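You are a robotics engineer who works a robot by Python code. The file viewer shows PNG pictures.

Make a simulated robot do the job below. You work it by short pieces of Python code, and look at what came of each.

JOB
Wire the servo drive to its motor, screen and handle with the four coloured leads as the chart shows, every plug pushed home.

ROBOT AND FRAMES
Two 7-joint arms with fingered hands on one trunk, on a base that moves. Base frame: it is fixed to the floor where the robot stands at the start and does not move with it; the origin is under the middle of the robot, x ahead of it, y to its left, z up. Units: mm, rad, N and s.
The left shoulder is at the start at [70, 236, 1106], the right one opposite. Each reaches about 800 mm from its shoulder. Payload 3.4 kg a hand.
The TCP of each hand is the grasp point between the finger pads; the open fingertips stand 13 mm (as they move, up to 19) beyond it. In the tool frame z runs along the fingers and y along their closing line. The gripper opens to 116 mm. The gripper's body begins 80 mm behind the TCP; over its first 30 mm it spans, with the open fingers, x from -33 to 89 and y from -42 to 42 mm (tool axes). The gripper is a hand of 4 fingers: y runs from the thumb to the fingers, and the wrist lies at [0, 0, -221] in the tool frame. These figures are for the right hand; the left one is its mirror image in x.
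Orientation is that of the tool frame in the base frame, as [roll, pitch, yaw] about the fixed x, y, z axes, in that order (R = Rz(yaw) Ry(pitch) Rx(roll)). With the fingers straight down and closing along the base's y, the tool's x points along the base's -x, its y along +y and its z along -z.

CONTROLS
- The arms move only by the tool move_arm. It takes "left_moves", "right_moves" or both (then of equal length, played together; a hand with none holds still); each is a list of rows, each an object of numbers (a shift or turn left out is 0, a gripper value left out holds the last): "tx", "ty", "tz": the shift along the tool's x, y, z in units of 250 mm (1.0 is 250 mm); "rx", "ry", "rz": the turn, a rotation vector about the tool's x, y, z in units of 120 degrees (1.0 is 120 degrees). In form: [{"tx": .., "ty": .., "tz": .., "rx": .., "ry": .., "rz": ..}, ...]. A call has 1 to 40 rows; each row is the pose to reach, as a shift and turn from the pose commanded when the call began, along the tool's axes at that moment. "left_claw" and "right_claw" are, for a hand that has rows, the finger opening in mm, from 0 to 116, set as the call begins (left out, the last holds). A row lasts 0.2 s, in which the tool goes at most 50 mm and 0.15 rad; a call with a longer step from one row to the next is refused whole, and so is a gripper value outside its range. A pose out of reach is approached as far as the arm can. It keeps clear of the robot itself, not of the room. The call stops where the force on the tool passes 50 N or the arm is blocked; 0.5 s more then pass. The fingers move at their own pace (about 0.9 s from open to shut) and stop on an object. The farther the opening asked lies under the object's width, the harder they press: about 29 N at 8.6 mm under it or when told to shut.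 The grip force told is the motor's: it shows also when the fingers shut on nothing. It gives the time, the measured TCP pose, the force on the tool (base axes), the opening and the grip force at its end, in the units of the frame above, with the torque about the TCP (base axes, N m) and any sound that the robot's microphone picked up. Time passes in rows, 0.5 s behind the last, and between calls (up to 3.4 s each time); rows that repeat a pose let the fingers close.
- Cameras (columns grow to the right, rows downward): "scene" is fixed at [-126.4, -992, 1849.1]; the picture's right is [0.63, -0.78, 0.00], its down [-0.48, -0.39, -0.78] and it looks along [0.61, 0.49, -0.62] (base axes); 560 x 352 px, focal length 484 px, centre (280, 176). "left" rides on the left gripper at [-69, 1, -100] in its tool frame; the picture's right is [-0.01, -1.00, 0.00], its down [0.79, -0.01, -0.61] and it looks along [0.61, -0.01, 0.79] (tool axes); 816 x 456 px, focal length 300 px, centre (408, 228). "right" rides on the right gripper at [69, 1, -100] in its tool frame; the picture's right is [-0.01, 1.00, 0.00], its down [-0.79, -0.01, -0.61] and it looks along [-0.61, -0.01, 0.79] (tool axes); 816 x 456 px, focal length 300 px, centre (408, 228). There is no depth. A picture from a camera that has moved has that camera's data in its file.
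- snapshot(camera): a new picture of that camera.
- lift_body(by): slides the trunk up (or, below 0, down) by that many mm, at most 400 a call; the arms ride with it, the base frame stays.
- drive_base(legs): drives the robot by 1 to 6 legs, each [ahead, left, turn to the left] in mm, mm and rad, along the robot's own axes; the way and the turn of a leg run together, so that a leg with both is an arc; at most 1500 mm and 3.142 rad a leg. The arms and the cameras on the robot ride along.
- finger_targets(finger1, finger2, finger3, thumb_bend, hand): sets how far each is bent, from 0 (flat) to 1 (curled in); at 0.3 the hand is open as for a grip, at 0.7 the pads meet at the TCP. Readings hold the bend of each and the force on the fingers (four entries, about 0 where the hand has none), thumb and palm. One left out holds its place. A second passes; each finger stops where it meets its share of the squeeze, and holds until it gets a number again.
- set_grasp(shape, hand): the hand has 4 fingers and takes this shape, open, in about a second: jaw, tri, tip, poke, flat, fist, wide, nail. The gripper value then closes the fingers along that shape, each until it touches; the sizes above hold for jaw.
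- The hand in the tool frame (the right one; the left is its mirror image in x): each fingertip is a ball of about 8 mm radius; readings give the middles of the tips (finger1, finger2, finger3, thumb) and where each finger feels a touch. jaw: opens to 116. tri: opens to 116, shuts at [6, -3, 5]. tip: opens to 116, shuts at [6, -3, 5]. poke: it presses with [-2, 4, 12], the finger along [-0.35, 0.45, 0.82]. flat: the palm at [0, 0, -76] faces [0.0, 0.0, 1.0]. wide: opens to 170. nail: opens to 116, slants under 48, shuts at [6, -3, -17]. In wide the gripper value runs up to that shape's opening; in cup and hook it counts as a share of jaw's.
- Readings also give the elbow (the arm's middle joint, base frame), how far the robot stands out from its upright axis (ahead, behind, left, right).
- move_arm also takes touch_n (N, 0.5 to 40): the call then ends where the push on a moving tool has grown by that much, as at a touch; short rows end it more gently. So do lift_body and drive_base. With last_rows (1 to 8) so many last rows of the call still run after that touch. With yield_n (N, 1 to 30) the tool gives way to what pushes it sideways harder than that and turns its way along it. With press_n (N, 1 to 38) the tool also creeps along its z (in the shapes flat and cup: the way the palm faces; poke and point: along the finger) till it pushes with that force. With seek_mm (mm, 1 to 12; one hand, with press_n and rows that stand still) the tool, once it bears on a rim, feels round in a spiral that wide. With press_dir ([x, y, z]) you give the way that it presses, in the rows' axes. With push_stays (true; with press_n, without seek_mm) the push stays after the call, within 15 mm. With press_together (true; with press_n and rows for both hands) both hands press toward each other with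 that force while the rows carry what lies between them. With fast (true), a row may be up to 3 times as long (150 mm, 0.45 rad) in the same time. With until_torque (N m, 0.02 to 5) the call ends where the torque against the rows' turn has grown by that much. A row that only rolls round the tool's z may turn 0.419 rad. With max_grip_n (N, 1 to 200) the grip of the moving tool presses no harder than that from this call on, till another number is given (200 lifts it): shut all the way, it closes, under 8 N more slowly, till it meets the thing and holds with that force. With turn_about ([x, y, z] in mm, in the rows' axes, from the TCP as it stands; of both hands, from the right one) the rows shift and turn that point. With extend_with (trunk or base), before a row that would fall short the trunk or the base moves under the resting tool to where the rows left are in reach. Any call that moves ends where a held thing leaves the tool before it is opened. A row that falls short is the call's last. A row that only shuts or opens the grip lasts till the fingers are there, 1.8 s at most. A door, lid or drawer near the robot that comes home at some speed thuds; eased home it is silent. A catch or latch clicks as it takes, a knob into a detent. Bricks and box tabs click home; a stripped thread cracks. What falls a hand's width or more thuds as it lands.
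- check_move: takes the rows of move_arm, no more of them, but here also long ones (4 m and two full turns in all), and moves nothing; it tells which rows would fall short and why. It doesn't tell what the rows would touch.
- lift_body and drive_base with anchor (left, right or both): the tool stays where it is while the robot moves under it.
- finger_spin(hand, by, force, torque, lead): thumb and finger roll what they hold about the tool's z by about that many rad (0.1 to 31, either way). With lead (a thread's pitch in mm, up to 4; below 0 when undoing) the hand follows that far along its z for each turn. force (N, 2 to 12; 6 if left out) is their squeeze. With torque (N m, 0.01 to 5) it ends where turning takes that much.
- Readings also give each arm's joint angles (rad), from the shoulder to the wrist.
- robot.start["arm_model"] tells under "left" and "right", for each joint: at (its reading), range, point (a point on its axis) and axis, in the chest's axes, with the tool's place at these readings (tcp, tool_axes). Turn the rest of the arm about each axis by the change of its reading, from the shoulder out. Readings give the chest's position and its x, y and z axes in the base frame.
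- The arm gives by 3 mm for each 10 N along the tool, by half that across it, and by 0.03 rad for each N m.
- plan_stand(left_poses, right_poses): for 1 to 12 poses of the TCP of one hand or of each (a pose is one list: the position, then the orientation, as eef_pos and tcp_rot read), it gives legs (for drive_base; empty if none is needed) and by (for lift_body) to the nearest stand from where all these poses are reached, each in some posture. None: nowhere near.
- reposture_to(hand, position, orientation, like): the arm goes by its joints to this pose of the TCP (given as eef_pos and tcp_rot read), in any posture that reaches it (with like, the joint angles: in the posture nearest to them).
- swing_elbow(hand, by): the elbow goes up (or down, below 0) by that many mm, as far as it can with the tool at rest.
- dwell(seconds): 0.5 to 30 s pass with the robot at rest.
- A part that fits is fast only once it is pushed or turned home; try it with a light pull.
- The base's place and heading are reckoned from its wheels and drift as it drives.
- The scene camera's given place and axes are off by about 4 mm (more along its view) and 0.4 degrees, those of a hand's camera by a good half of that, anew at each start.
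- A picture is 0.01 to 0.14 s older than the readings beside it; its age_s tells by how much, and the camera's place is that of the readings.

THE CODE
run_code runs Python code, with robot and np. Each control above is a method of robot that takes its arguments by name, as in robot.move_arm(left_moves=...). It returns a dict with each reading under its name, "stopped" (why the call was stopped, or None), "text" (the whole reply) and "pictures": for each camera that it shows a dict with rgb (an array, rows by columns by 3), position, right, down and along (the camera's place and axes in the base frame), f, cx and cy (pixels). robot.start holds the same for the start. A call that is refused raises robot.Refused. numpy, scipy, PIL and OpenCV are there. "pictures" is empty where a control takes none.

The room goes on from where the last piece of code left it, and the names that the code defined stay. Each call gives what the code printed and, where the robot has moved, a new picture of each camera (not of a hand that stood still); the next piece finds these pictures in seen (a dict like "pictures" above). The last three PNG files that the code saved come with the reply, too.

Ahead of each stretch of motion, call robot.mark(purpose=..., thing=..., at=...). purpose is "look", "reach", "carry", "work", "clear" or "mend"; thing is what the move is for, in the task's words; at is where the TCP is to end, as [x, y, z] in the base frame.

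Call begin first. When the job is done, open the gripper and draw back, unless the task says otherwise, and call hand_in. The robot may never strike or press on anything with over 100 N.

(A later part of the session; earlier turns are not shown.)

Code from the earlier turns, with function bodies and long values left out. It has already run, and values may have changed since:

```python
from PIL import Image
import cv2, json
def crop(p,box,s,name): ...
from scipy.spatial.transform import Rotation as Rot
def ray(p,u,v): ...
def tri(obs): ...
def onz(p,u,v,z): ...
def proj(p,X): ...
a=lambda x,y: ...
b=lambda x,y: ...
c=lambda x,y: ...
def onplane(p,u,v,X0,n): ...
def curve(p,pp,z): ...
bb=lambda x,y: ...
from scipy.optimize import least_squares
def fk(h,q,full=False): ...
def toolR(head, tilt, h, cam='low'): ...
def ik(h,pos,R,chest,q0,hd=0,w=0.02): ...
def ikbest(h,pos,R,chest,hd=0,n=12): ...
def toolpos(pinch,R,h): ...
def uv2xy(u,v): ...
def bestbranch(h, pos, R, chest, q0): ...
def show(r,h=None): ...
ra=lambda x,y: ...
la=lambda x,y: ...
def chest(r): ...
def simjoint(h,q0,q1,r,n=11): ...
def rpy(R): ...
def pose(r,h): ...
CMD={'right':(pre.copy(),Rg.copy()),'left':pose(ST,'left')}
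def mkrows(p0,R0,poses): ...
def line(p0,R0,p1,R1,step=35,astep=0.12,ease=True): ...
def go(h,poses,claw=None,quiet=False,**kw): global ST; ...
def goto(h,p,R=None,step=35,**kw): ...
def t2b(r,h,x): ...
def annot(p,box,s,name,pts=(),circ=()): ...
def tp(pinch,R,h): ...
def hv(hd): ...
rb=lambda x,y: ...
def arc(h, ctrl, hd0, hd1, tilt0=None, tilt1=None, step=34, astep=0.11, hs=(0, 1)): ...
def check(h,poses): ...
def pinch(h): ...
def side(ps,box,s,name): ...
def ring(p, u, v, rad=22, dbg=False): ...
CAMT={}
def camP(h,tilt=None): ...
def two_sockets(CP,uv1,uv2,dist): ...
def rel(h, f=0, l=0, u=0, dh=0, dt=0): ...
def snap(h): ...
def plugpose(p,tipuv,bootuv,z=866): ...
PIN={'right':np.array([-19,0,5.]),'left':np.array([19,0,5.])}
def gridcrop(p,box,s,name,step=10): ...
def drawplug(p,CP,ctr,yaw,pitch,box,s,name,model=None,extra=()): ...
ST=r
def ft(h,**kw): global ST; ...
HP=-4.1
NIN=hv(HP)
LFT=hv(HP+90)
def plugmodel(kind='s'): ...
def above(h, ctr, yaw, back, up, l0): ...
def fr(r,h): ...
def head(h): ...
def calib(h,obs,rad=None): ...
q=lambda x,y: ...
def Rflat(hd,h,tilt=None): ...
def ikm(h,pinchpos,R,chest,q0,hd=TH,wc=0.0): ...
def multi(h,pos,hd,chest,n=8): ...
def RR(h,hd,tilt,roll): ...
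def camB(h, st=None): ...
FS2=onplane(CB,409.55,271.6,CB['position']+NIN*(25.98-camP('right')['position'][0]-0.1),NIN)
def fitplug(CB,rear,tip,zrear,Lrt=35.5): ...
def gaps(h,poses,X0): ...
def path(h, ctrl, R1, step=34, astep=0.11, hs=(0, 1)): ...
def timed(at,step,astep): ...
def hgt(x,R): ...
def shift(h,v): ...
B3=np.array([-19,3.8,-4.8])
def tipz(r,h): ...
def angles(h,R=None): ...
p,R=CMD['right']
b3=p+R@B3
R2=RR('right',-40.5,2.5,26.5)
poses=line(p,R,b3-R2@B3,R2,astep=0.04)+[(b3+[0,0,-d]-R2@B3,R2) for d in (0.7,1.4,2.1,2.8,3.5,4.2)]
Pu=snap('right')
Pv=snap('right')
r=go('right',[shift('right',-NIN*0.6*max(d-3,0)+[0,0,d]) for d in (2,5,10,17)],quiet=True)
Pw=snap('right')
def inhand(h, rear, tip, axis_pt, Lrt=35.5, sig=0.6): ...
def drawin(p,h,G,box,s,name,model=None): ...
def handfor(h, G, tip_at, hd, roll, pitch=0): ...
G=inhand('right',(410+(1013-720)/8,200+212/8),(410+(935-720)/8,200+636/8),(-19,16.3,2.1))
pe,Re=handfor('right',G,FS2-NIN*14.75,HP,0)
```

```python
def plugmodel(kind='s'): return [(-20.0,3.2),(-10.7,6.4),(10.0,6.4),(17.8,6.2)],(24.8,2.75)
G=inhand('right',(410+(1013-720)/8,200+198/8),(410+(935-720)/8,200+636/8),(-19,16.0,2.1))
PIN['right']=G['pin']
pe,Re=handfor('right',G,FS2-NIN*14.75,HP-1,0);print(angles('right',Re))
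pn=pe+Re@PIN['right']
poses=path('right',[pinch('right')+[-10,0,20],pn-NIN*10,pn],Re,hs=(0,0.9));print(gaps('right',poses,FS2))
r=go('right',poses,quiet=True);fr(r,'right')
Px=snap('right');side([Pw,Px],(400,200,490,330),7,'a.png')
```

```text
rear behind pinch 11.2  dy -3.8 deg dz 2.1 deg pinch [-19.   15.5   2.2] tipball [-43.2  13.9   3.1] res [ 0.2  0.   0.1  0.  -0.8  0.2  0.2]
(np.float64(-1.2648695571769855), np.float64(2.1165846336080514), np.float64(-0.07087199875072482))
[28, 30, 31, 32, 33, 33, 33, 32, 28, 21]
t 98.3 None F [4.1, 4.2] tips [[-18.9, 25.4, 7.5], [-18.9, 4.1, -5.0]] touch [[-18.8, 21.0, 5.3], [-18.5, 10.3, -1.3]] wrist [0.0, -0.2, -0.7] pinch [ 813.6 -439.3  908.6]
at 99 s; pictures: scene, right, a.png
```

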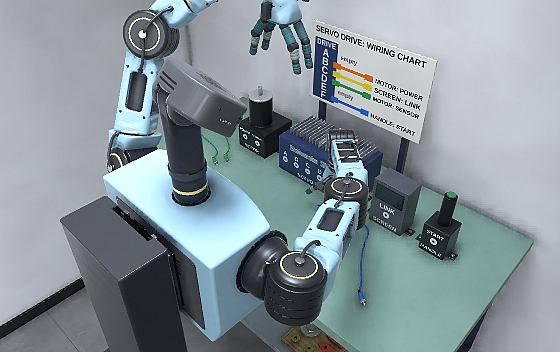

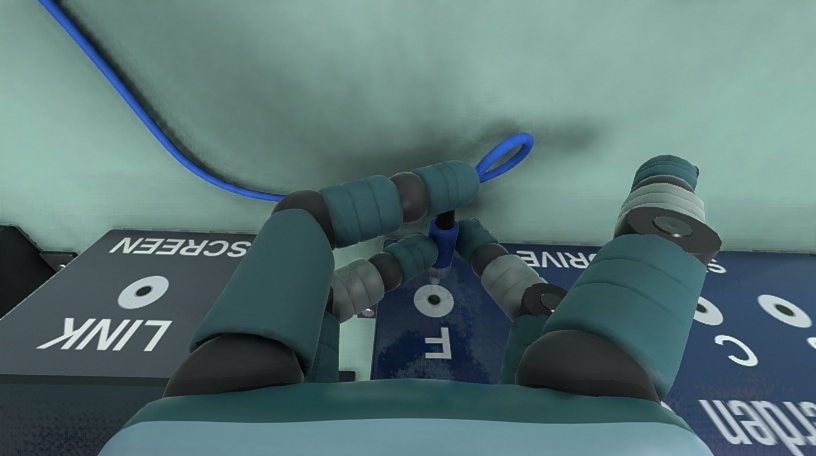

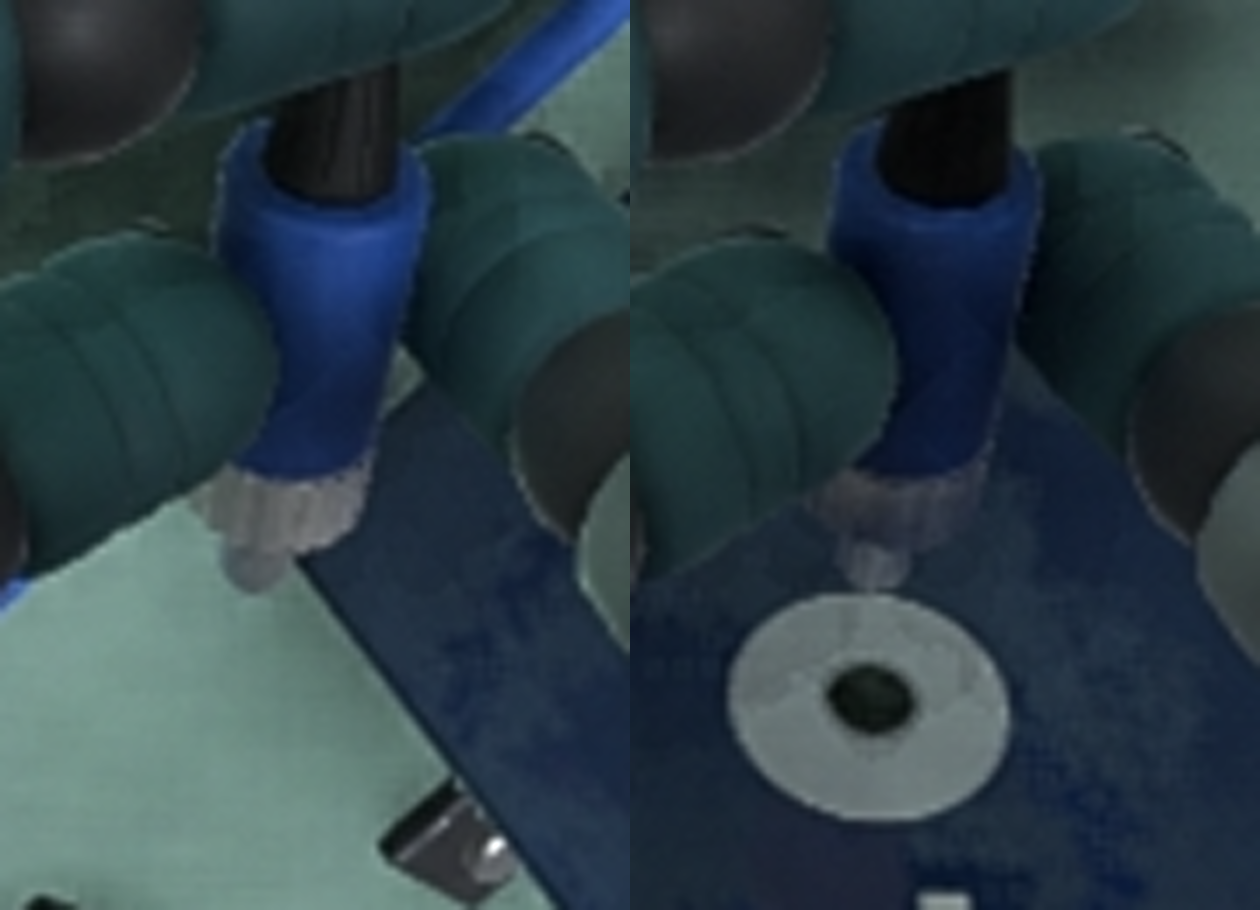

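```python
def hole(p,u,v,rad=24):
    o=ring(p,u,v,rad);return o
print(hole(Px,434,300),hole(Px,783,310,36),hole(Px,143,292,34))
CB=camB('right')
def pair(CB,uv1,uv2,dist):
    o,d1=ray(CB,*uv1);o,d2=ray(CB,*uv2);k=d1[2]/d2[2];s=dist/np.linalg.norm(d1-k*d2)
    X1=o+s*d1;X2=o+s*k*d2;dd=(X2-X1)*np.sign((X2-X1)@LFT)
    return X1,X2,np.degrees(np.arctan2(-dd[0],dd[1]))
uF=hole(Px,434,300)[1][1:3];uB=hole(Px,783,310,36)[1][1:3];uL=hole(Px,143,292,34)[1][1:3]
XF,XB,hp=pair(CB,uF,uB,194.4);print(XF,XB,hp)
XL=onz(CB,*uL,XF[2]);print('LINK',XL,(XL-XF)@NIN,(XL-XF)@LFT)
G=inhand('right',(444,224.9),(434.7,279.1),(-19,15.2,2.0))
def tiperr(h,G,X):
    p,R=CMD[h];T=p+R@G['tip'];a=R@G['ax'];d=X-T
    print('hole - tipball: ahead %.1f left %.1f up %.1f'%(d@NIN,d@LFT,d[2]),' plug heading %.1f pitch %.1f'%(np.degrees(np.arctan2(a[1],a[0])),np.degrees(np.arcsin(a[2]))));return d
d=tiperr('right',G,XF)
drawin(Px,'right',G,(400,205,480,325),7,'a.png')
```

```text
[('ring', 434.33, 300.33, 34.5, 39.4), ('hole', 434.48, 300.05, 10.6, 13.5)] [('ring', 784.88, 311.23, 20.0, 59.2), ('hole', 784.77, 310.32, 7.5, 22.5)] [('ring', 143.63, 292.55, 25.9, 54.5), ('hole', 144.06, 291.44, 8.7, 18.2)]
[ 852.66445533 -442.53670131  911.61610011] [ 867.86348715 -248.73177507  911.61610011] -4.484208003757986
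LINK [ 840.76315946 -593.27444215  911.61610011] -1.093474634139818 -151.20288248747605
rear behind pinch 11.3  dy -3.8 deg dz 2.7 deg pinch [-19.   14.4   2.2] tipball [-43.1  12.8   3.3] res [ 0.3  0.   0.1  0.  -1.3  0.3  0.3]
hole - tipball: ahead 15.3 left 1.2 up 1.3  plug heading -5.0 pitch -0.6
at 99 s; pictures: a.png
```

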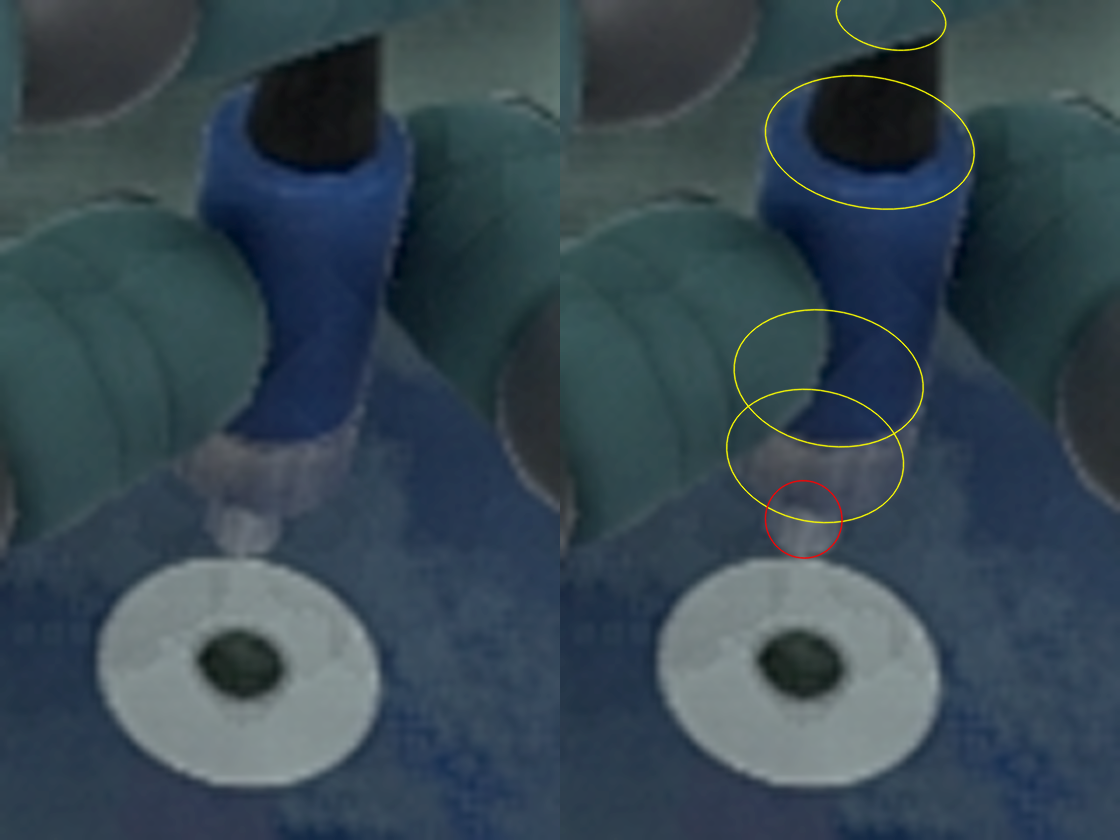

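```python
robot.mark(purpose='work',thing='blue lead, first plug into drive socket F',at=(CMD['right'][0]+NIN*22).tolist())
HP=-4.3;NIN=hv(HP);LFT=hv(HP+90)
v=d-NIN*7
r=go('right',[shift('right',v*s) for s in (0.3,0.7,1,1,1)],max_grip_n=32,quiet=True);fr(r,'right')
Py=snap('right');side([Px,Py],(400,205,480,325),8,'a.png')
```

```text
t 99.9 None F [4.0, 4.0] tips [[-18.9, 25.4, 7.5], [-19.3, 4.7, -4.7]] touch [[-17.9, 20.5, 4.1], [-18.8, 9.1, -2.5]] wrist [-1.0, -0.5, -0.4] pinch [ 822.9 -438.   910. ]
at 100 s; pictures: scene, right, a.png
```

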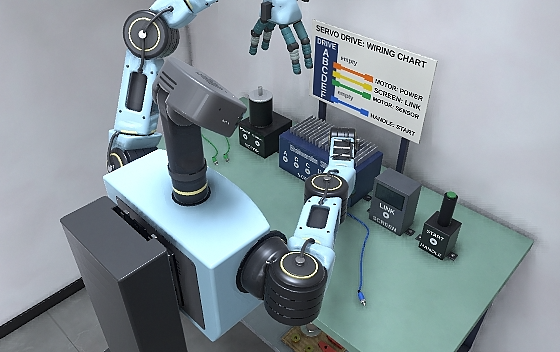

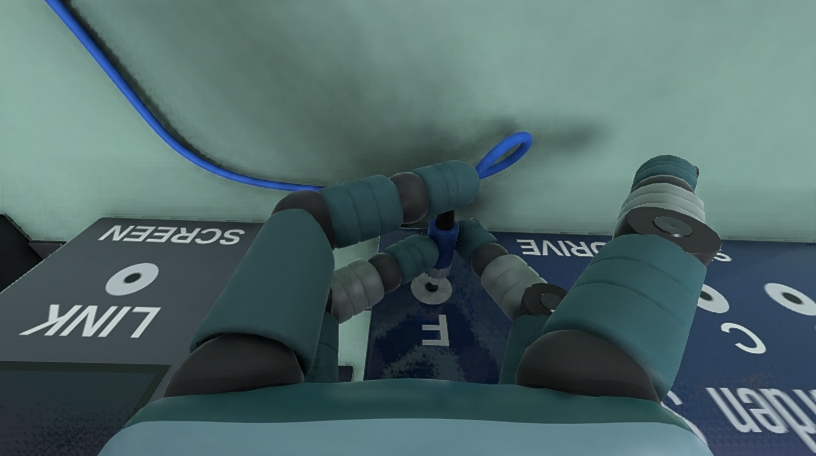

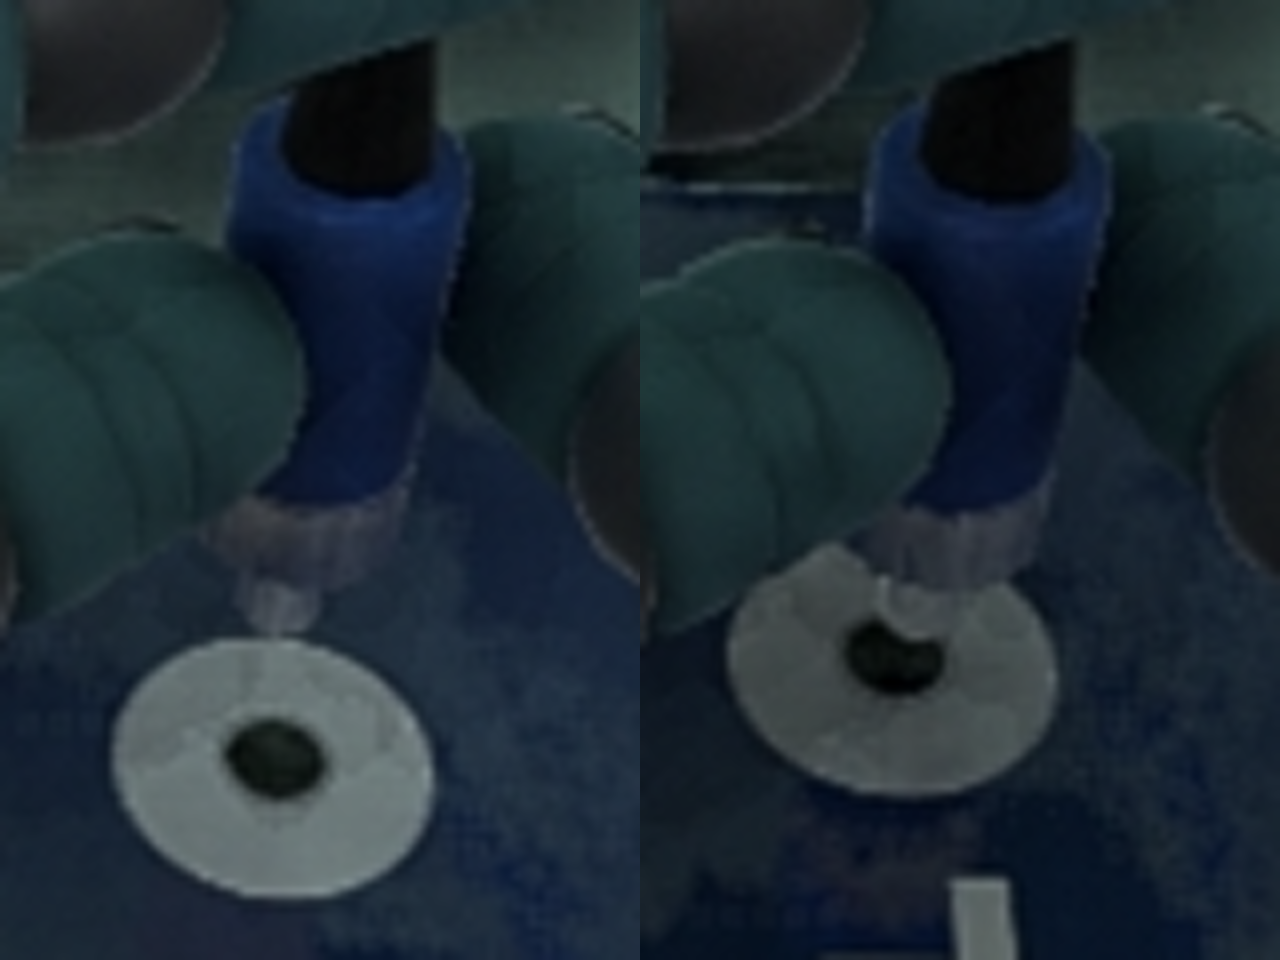

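```python
ft('right',finger2=0.74)
Pz=snap('right')
def enh(p,box,s,gain=1.0):
    x0,y0,x1,y1=box
    c=cv2.resize(p['rgb'][y0:y1,x0:x1].astype(np.float32),None,fx=s,fy=s,interpolation=cv2.INTER_CUBIC)
    hi=np.percentile(c,99.5);return (np.clip(c/hi,0,1)**0.75*255).astype(np.uint8)
def sidee(ps,box,s,name): Image.fromarray(np.hstack([enh(p,box,s) for p in ps])).save(name)
sidee([Py,Pz],(400,205,480,325),8,'a.png')
print(hole(Pz,789,299,38),hole(Pz,133,279,34))
```

```text
t 101.2 bend [0.05, 0.57, 0.78, 0.9] F [6.5, 6.2] tips [[-19.1, 24.4, 8.4], [-19.3, 4.9, -5.8]] touch [[-18.6, 20.5, 4.8], [-19.7, 8.9, -0.7]] wrist [-0.9, 0.6, -0.3] None
[('ring', 791.72, 298.91, 19.9, 58.8), ('hole', 792.21, 298.22, 7.4, 23.2)] [('ring', 132.14, 279.15, 25.4, 56.4), ('hole', 132.58, 278.01, 8.6, 19.0)]
at 101 s; pictures: scene, a.png
```

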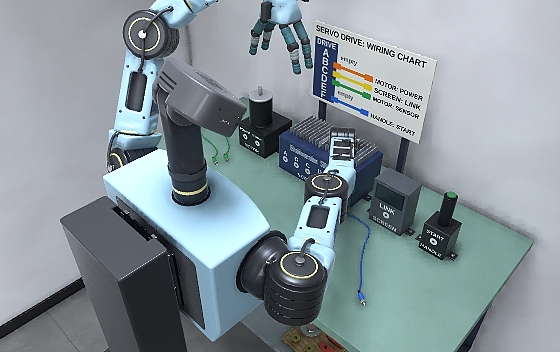

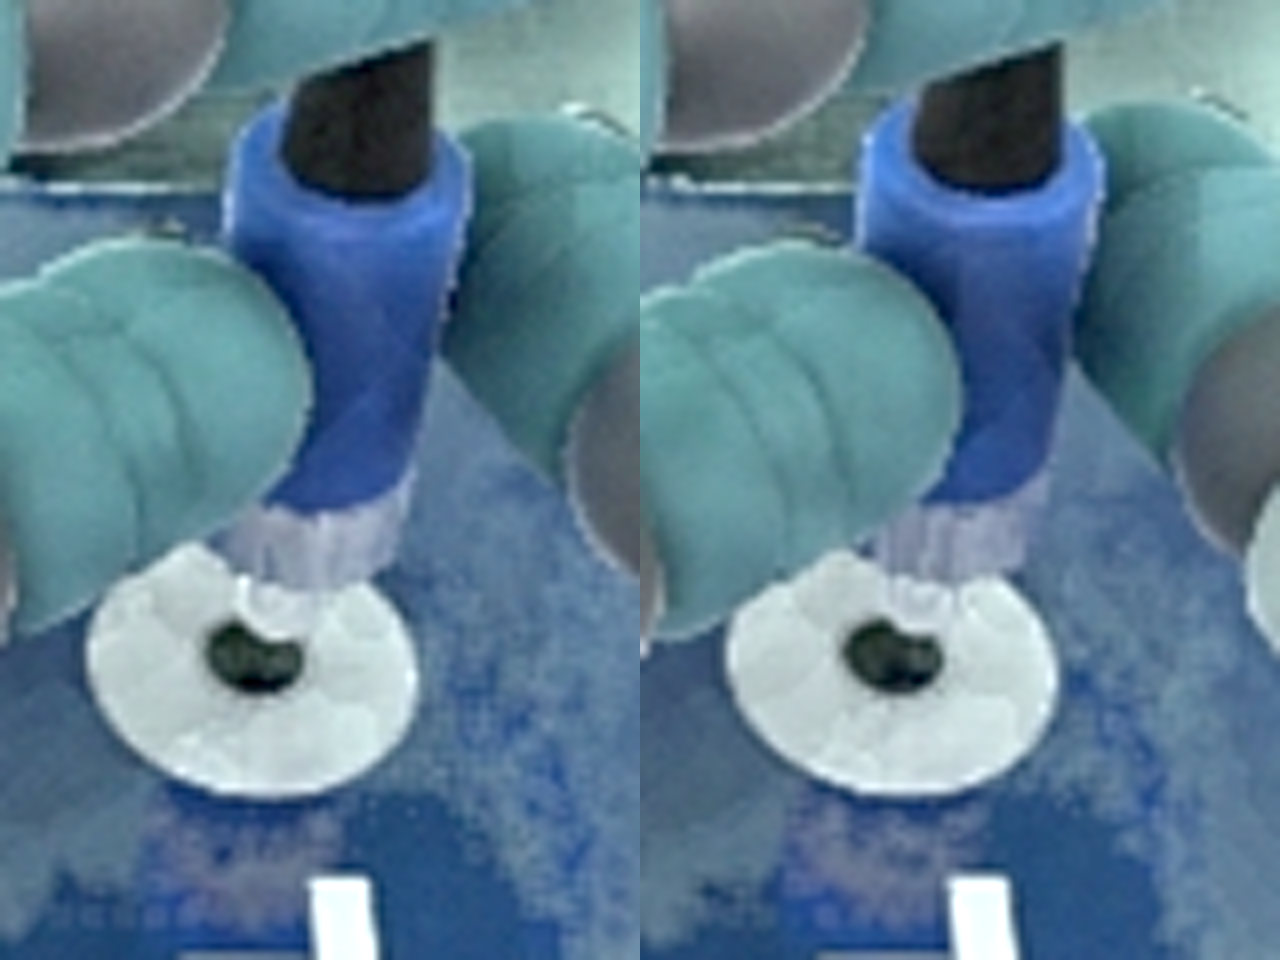

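```python
CB=camB('right')
XF,XB,hp=pair(CB,(431.75,287.1),(792.2,298.2),194.4);print(XF,hp)
G=inhand('right',(400+(982-640)/8,205+158/8),(400+(918-640)/8,205+592/8),(-19,14.4,2.2))
d=tiperr('right',G,XF)
lat=d-NIN*(d@NIN);a0=d@NIN
if np.linalg.norm(lat)<2:
    fs=np.r_[1.5,2.5,3.3,np.arange(4,a0+8,0.8)]
    pn0=pinch('right')
    r=go('right',[shift('right',NIN*f+lat*min(1,(i+1)/2)) for i,f in enumerate(fs)],touch_n=3,quiet=True);fr(r,'right');print('advance',(t2b(r,'right',PIN['right'])-pn0)@NIN,len(fs),r.get('sound'))
    PA=snap('right');sidee([Pz,PA],(400,205,480,325),8,'a.png')
```

```text
[ 851.92591745 -443.40966957  911.56224089] -4.502143376663768
rear behind pinch 11.3  dy -2.8 deg dz 2.7 deg pinch [-19.   14.    2.3] tipball [-43.2  12.8   3.4] res [ 0.2  0.   0.1  0.  -0.6  0.1  0.3]
hole - tipball: ahead 6.3 left -0.9 up 0.0  plug heading -4.1 pitch -0.6
t 102.6 None F [6.3, 6.2] tips [[-19.1, 24.4, 8.4], [-19.3, 4.9, -5.8]] touch [[-17.7, 19.9, 4.7], [-20.1, 8.4, 0.0]] wrist [0.8, -0.4, 0.1] pinch [ 822.9 -437.8  910. ]
advance 1.239376673474661 16 None
at 103 s; pictures: scene, a.png
```

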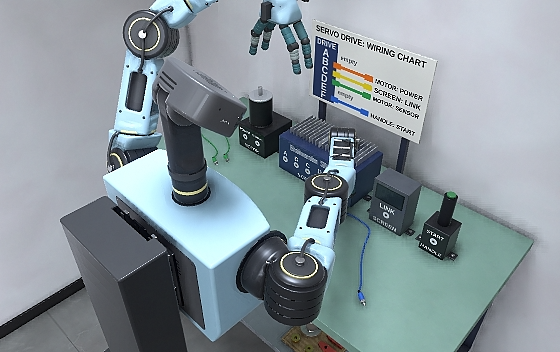

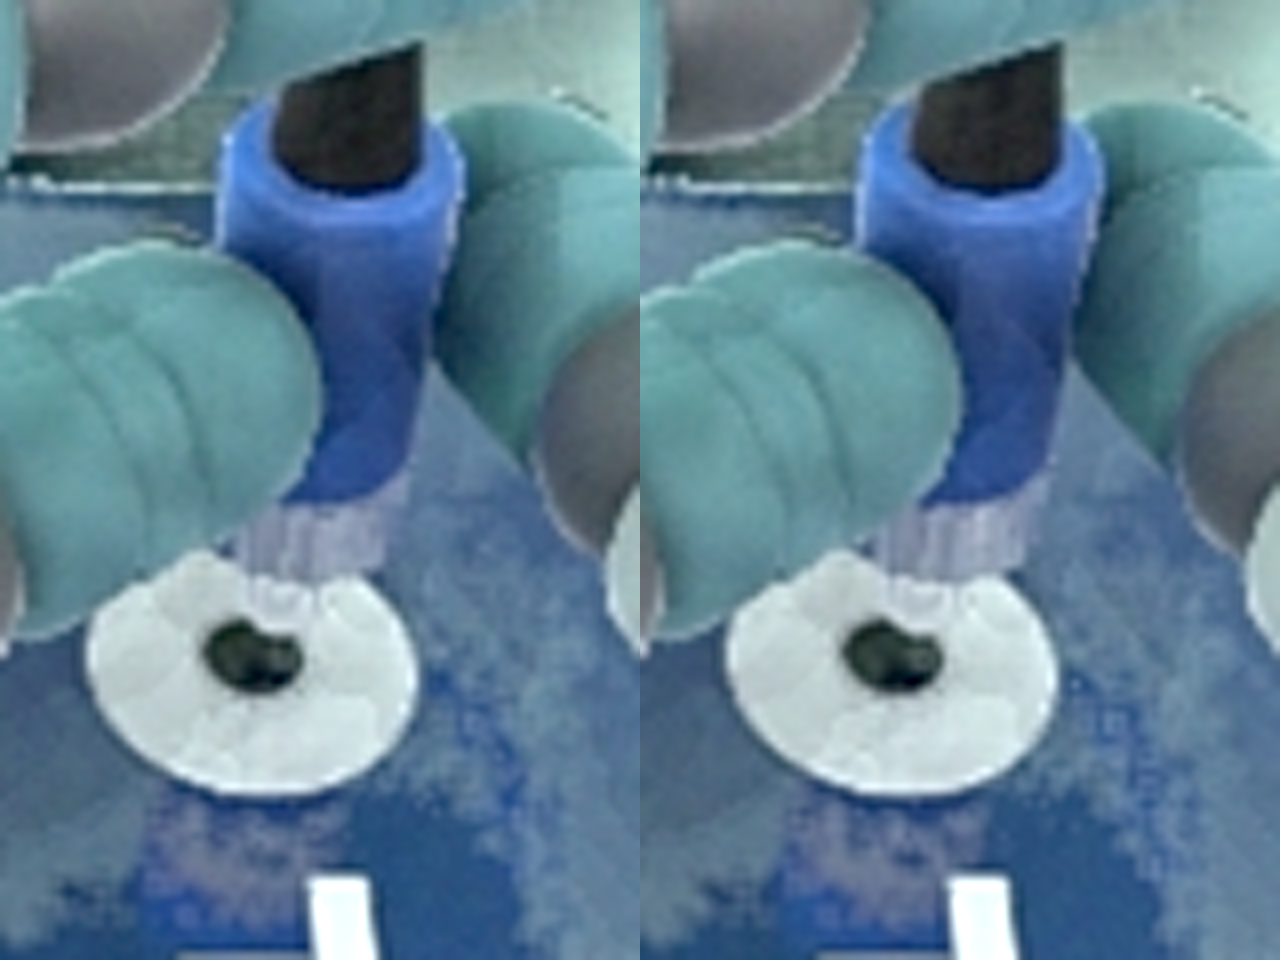

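```python
print('\n'.join(l for l in ST['text'].split('\n') if not l.startswith('left_')))
print([ (k,v) for k,v in ST.items() if 'short' in k or 'row' in k])
```

```text
time_s: 102.6
right_eef_pos: [803.5, -452.9, 911.6]
right_tcp_rot: [-3.14, 0.034, 3.119]
right_wrist_force: [0.8, -0.4, 0.1]
right_moment: [-0.02, -0.02, 0.0]
right_opening: 57.4
right_finger_force: 5.8
right_shape: fingers
right_bend: [0.05, 0.57, 0.78, 0.9]
right_finger forces: [0.0, 6.3, 6.2, 0.0, 0.1, 0.0]
right_fingertips: [[18.9, 87.1, -7.5], [-19.1, 24.4, 8.4], [-19.3, 4.9, -5.8], [19.1, 16.2, -12.4]]
right_touch: [-, [-17.7, 19.9, 4.7], [-20.1, 8.4, 0.0], -]
right_joint angles: [1.414, -0.398, -1.682, 0.234, 1.566, -1.389, -0.998]
right_elbow: [523.5, -582.2, 1178.7]
right hand out of reach, approached as far as the arm can: row 3 (row 3: the arm would meet the robot's body; short by 3.0 mm and 0.0 rad)
right joints allow a turn about the tool's z of: [0.0, -1.92]
trunk travel left (down, up): [-728.0, 212.0]
robot x, y, heading: [227.5, -450.8, -0.091]
stands out: [620.0, 263.0, 347.0, 304.0]
chest position: [228.3, -452.0, 1221.5]
chest axes: [[0.9957, -0.0931, -0.0029], [0.0931, 0.9957, -0.0008], [0.0029, 0.0005, 1.0]]
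[]
at 103 s; pictures: none, as the robot has not moved
```

```python
def sync(h): CMD[h]=pose(ST,h)
CMD['right']=pose(ST,'right')
r=go('right',[shift('right',-NIN*f) for f in (4,10)],quiet=True);fr(r,'right')
r=robot.drive_base(legs=[[8,130,0]],anchor='right');ST=r;show(r,'right');fr(r,'right');sync('right');sync('left')
PB=snap('right');sidee([PA,PB],(400,205,480,330),8,'a.png')
```

```text
t 104.2 None F [6.4, 6.1] tips [[-19.1, 24.4, 8.4], [-19.3, 4.9, -5.8]] touch [[-17.9, 19.5, 5.0], [-19.9, 9.6, -1.0]] wrist [0.4, 0.8, -0.5] pinch [ 811.3 -438.7  911. ]
t 107.9 stopped: None
right {'eef_pos': [792.2, -457.8, 912.0], 'tcp_rot': [-3.141, 0.033, 3.116], 'wrist_force': [-0.3, 0.6, -0.2], 'moment': [0.01, -0.03, -0.01], 'opening': 57.4, 'finger_force': 6.8, 'bend': [0.05, 0.57, 0.79, 0.9], 'finger forces': [0.0, 6.2, 6.2, 0.0, 0.0, 0.0], 'fingertips': [[18.9, 87.1, -7.5], [-19.1, 24.4, 8.4], [-19.3, 4.9, -5.8], [19.1, 16.2, -12.4]], 'joint angles': [1.496, 0.311, -1.744, 1.199, 1.548, -1.339, -0.74], 'elbow': [553.1, -654.5, 1196.9]}
{'robot x, y, heading': [247.4, -327.4, -0.097], 'chest position': [249.2, -324.9, 1222.5]}
t 107.9 None F [6.2, 6.2] tips [[-19.1, 24.4, 8.4], [-19.3, 4.9, -5.8]] touch [[-17.7, 20.4, 5.0], [-20.3, 8.6, -0.1]] wrist [-0.3, 0.6, -0.2] pinch [ 811.7 -442.8  910.4]
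at 108 s; pictures: scene, right, left, a.png
```

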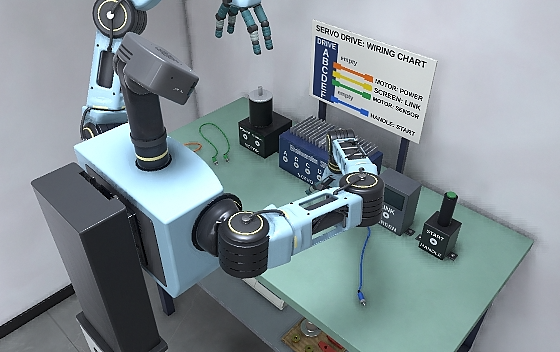

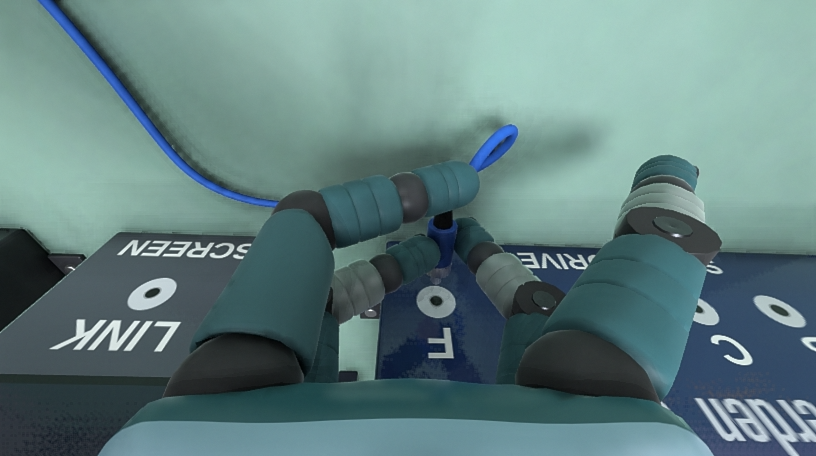

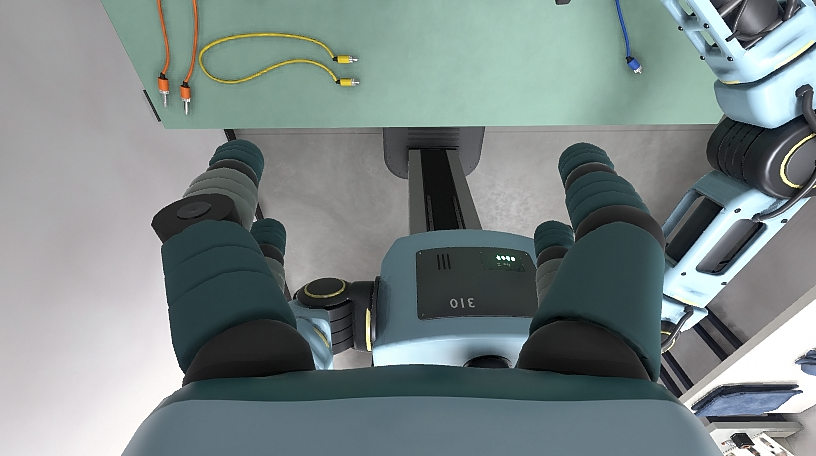

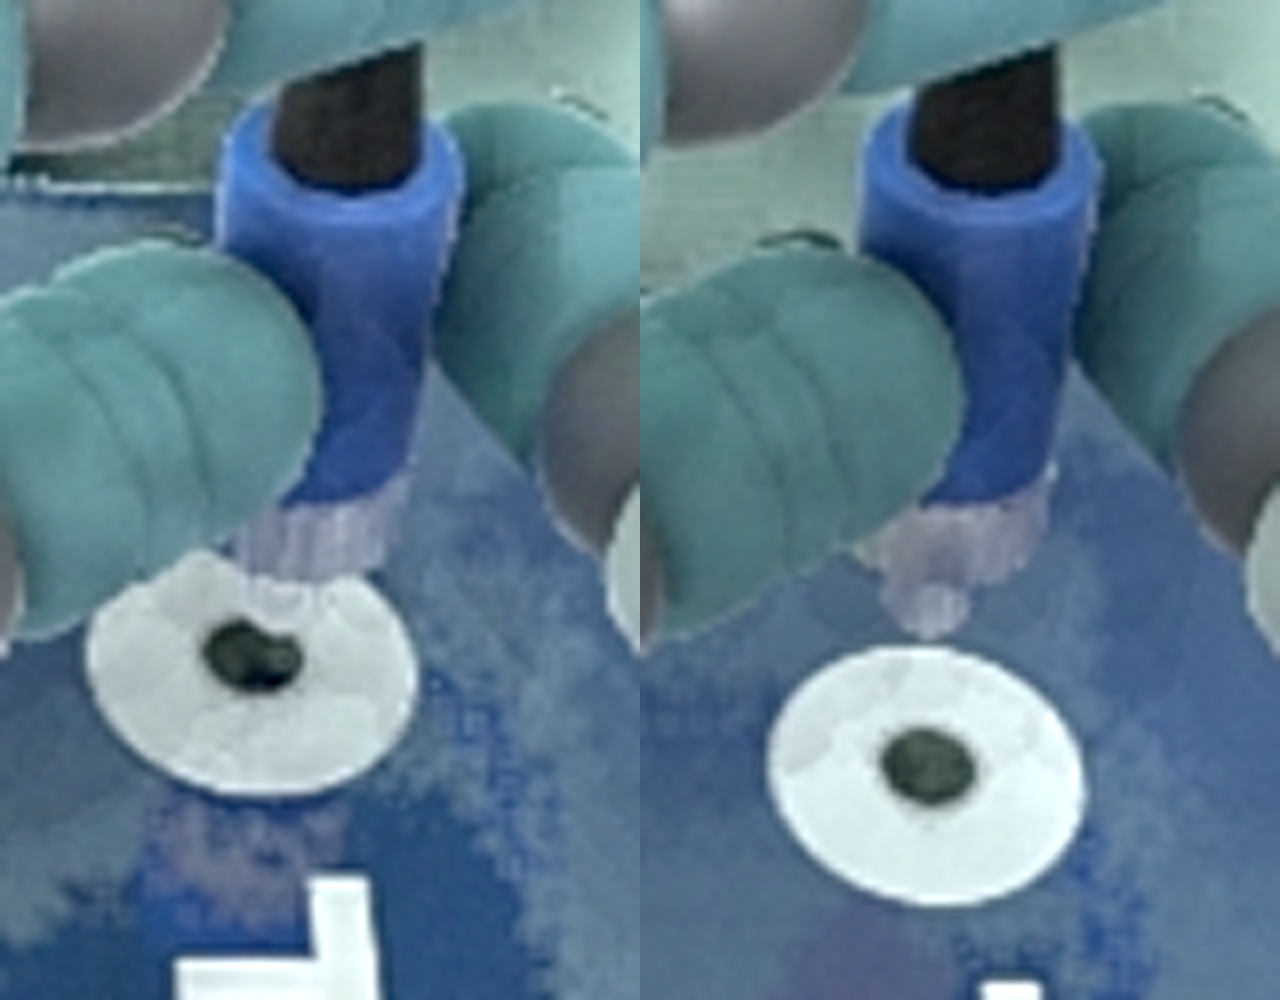

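```python
def hc(p,u,v,rad=24):
    o=[x for x in ring(p,u,v,rad) if x[0]=='hole'];return o[0][1:3]
CB=camB('right')
XF,XB,hp=pair(CB,hc(PB,436,301),hc(PB,779,311,36),194.4);print(XF,hp)
G=inhand('right',(400+(981-640)/8,205+158/8),(400+(927-640)/8,205+594/8),(-19,14.4,2.2))
HP=-4.5;NIN=hv(HP);LFT=hv(HP+90)
d=tiperr('right',G,XF)
v=d-NIN*6
r=go('right',[shift('right',v*s) for s in (0.3,0.7,1)],quiet=True);fr(r,'right')
PC=snap('right');sidee([PB,PC],(400,205,480,330),8,'a.png');print(ring(PC,790,298,38))
```

```text
[ 854.24751461 -444.99020492  909.59020366] -4.584633483717602
rear behind pinch 11.3  dy -1.8 deg dz 2.5 deg pinch [-19.   14.2   2.2] tipball [-43.2  13.4   3.3] res [ 0.1 -0.   0.   0.  -0.4  0.1  0.3]
hole - tipball: ahead 18.3 left 2.0 up -0.5  plug heading -3.3 pitch -0.6
t 109.3 None F [6.3, 6.3] tips [[-19.1, 24.4, 8.4], [-19.3, 4.9, -5.8]] touch [[-18.3, 20.3, 5.6], [-20.1, 8.6, 0.2]] wrist [0.1, 0.1, -0.4] pinch [ 822.3 -439.9  909.9]
[('ring', 794.86, 297.31, 20.0, 55.5)]
at 109 s; pictures: scene, right, a.png
```

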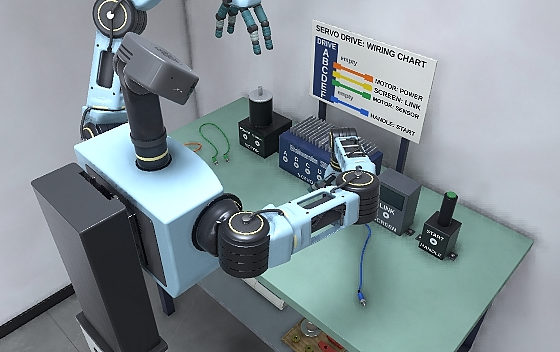

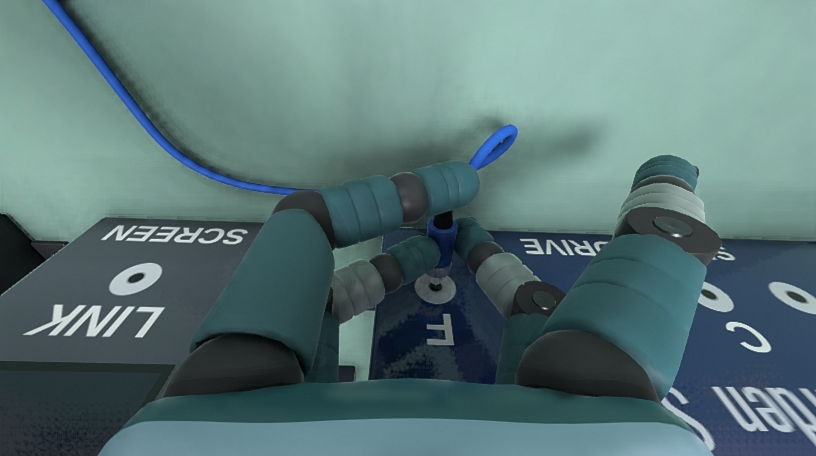

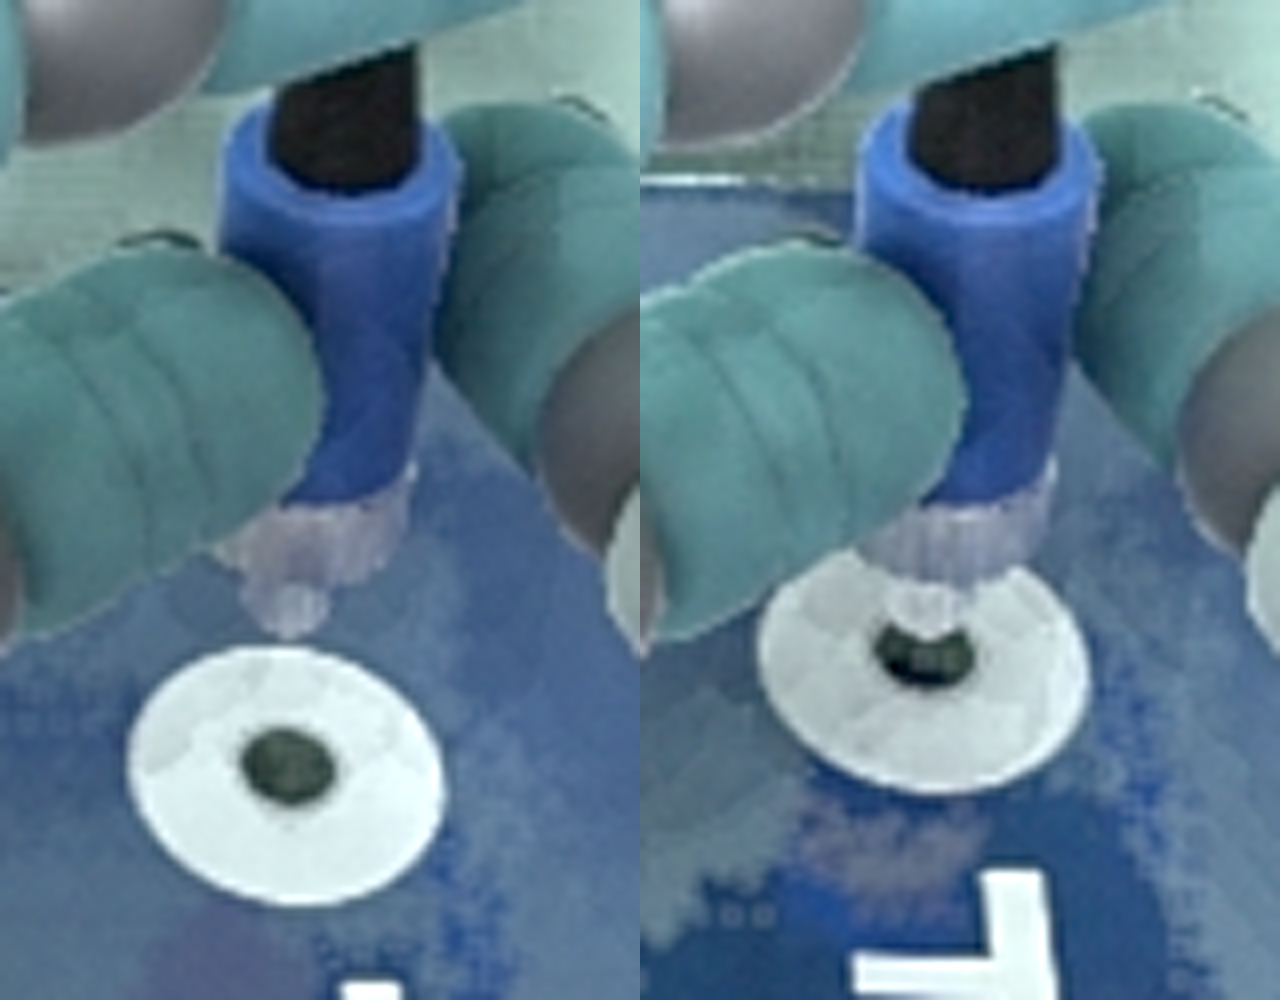

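```python
CB=camB('right')
XF,XL,hp=pair(CB,(435.6,286.5),hc(PC,135,278,34),151.2);print(XF,hp)
d=tiperr('right',G,XF)
lat=d-NIN*(d@NIN);a0=d@NIN
def feed(h,lat,a0,depth,touch,step=0.8,**kw):
    fs=np.arange(step,a0+depth+0.01,step);pn0=t2b(ST,h,PIN[h])
    r=go(h,[shift(h,NIN*f+lat*min(1,(i+1)/2)) for i,f in enumerate(fs)],touch_n=touch,quiet=True,**kw);fr(r,h)
    print('advance %.1f of %.1f'%((t2b(r,h,PIN[h])-pn0)@NIN,fs[-1]),[l for l in r['text'].split('\n') if 'sound' in l or 'reach' in l or 'click' in l or 'hear' in l]);return r
if np.linalg.norm(lat)<2:
    r=feed('right',lat,a0,7.5,3)
    PD=snap('right');sidee([PC,PD],(400,205,480,330),8,'a.png')
```

```text
[ 854.0082375  -444.53289539  909.47372011] -4.51661063565688
hole - tipball: ahead 5.7 left 0.4 up -0.1  plug heading -3.3 pitch -0.6
t 112.0 stopped in row 10 (right hand): the force on the tool changed by as much as was asked; the commanded pose now lies on the row's line, as far along as the tool got F [6.1, 6.6] tips [[-19.1, 24.4, 8.4], [-19.3, 4.9, -5.8]] touch [[-17.8, 19.9, 4.7], [-21.4, 9.2, 0.5]] wrist [-0.9, -1.0, -0.7] pinch [ 828.  -441.7  909.3]
advance 5.8 of 12.8 []
at 112 s; pictures: scene, right, a.png
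```

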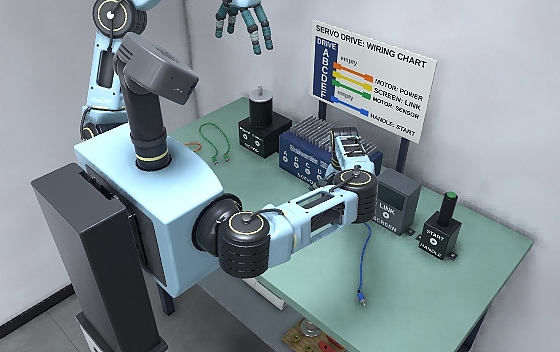

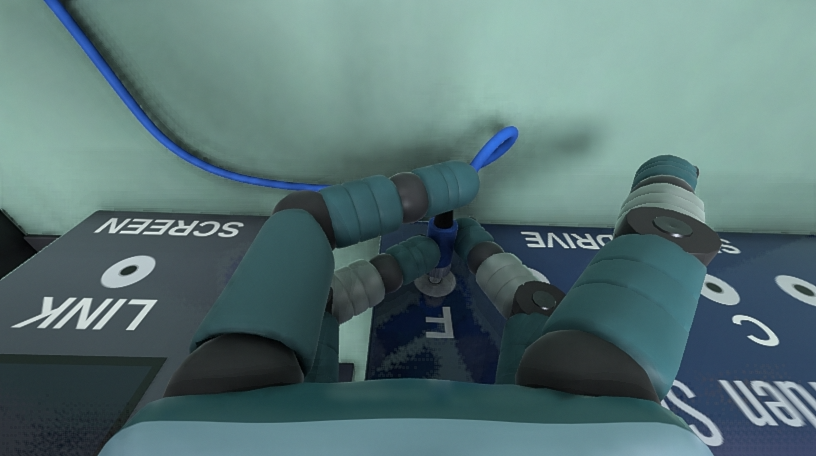

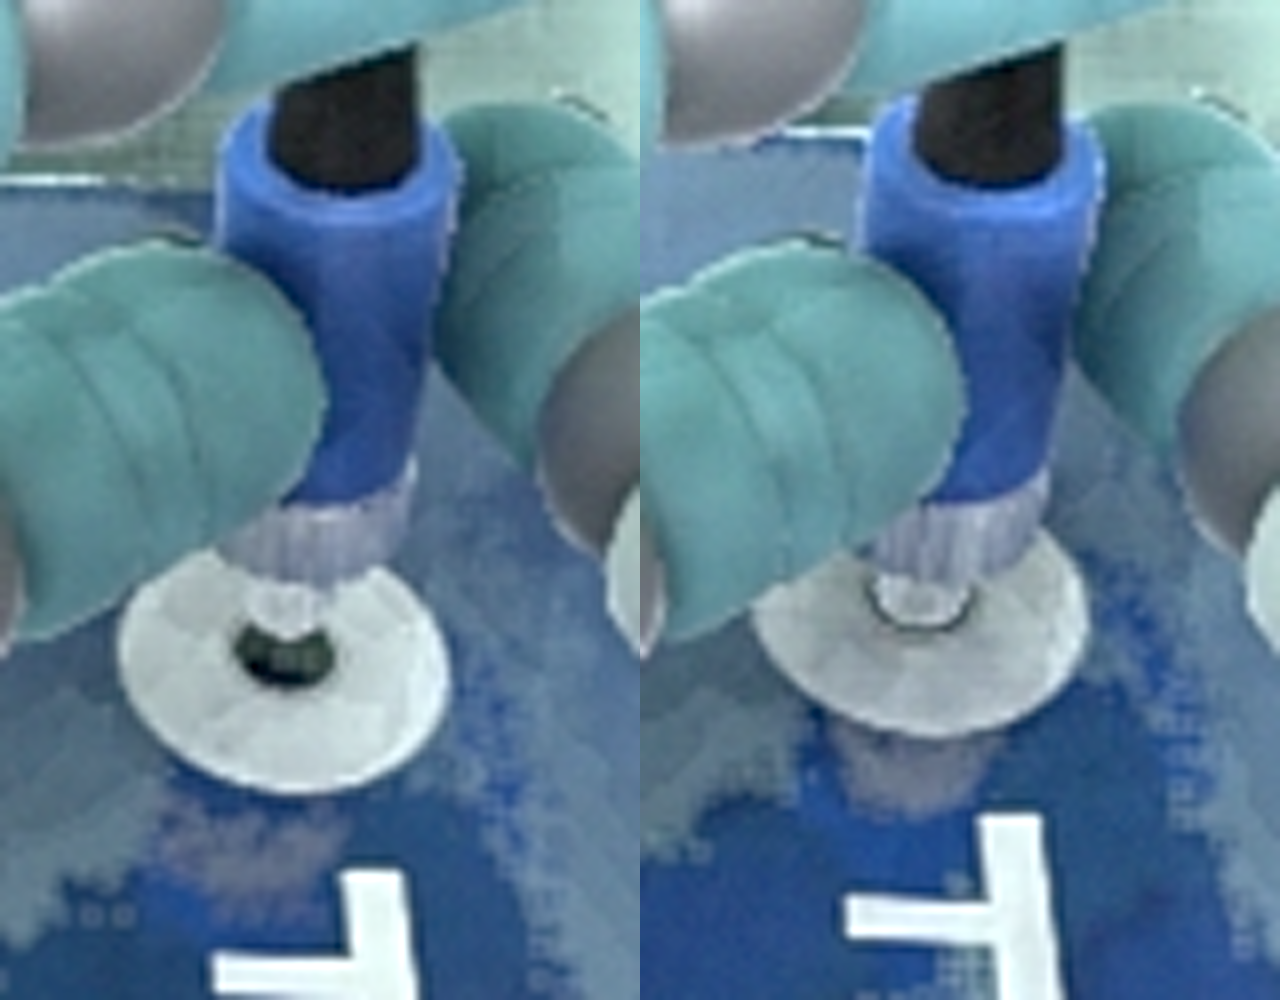

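```python
r=go('right',[shift('right',NIN*0.3)],max_grip_n=200,quiet=True)
ft('right',finger2=0.85)
r=feed('right',np.zeros(3),0,8.5,7.5,step=0.7)
PE=snap('right');sidee([PD,PE],(400,205,480,330),8,'a.png')
```

```text
t 114.6 bend [0.05, 0.59, 0.78, 0.9] F [9.0, 9.4] tips [[-19.4, 22.9, 8.0], [-18.4, 3.5, -4.2]] touch [[-19.3, 18.0, 6.3], [-18.0, 6.1, 2.2]] wrist [-3.0, -0.6, 1.0] None
t 117.6 None F [8.6, 10.9] tips [[-18.6, 23.4, 8.0], [-19.2, 4.0, -4.0]] touch [[-18.2, 18.6, 7.4], [-21.7, 5.5, 2.5]] wrist [-9.0, -1.4, 1.0] pinch [ 834.8 -440.   908.9]
advance 6.4 of 8.4 []
at 118 s; pictures: scene, right, a.png
```

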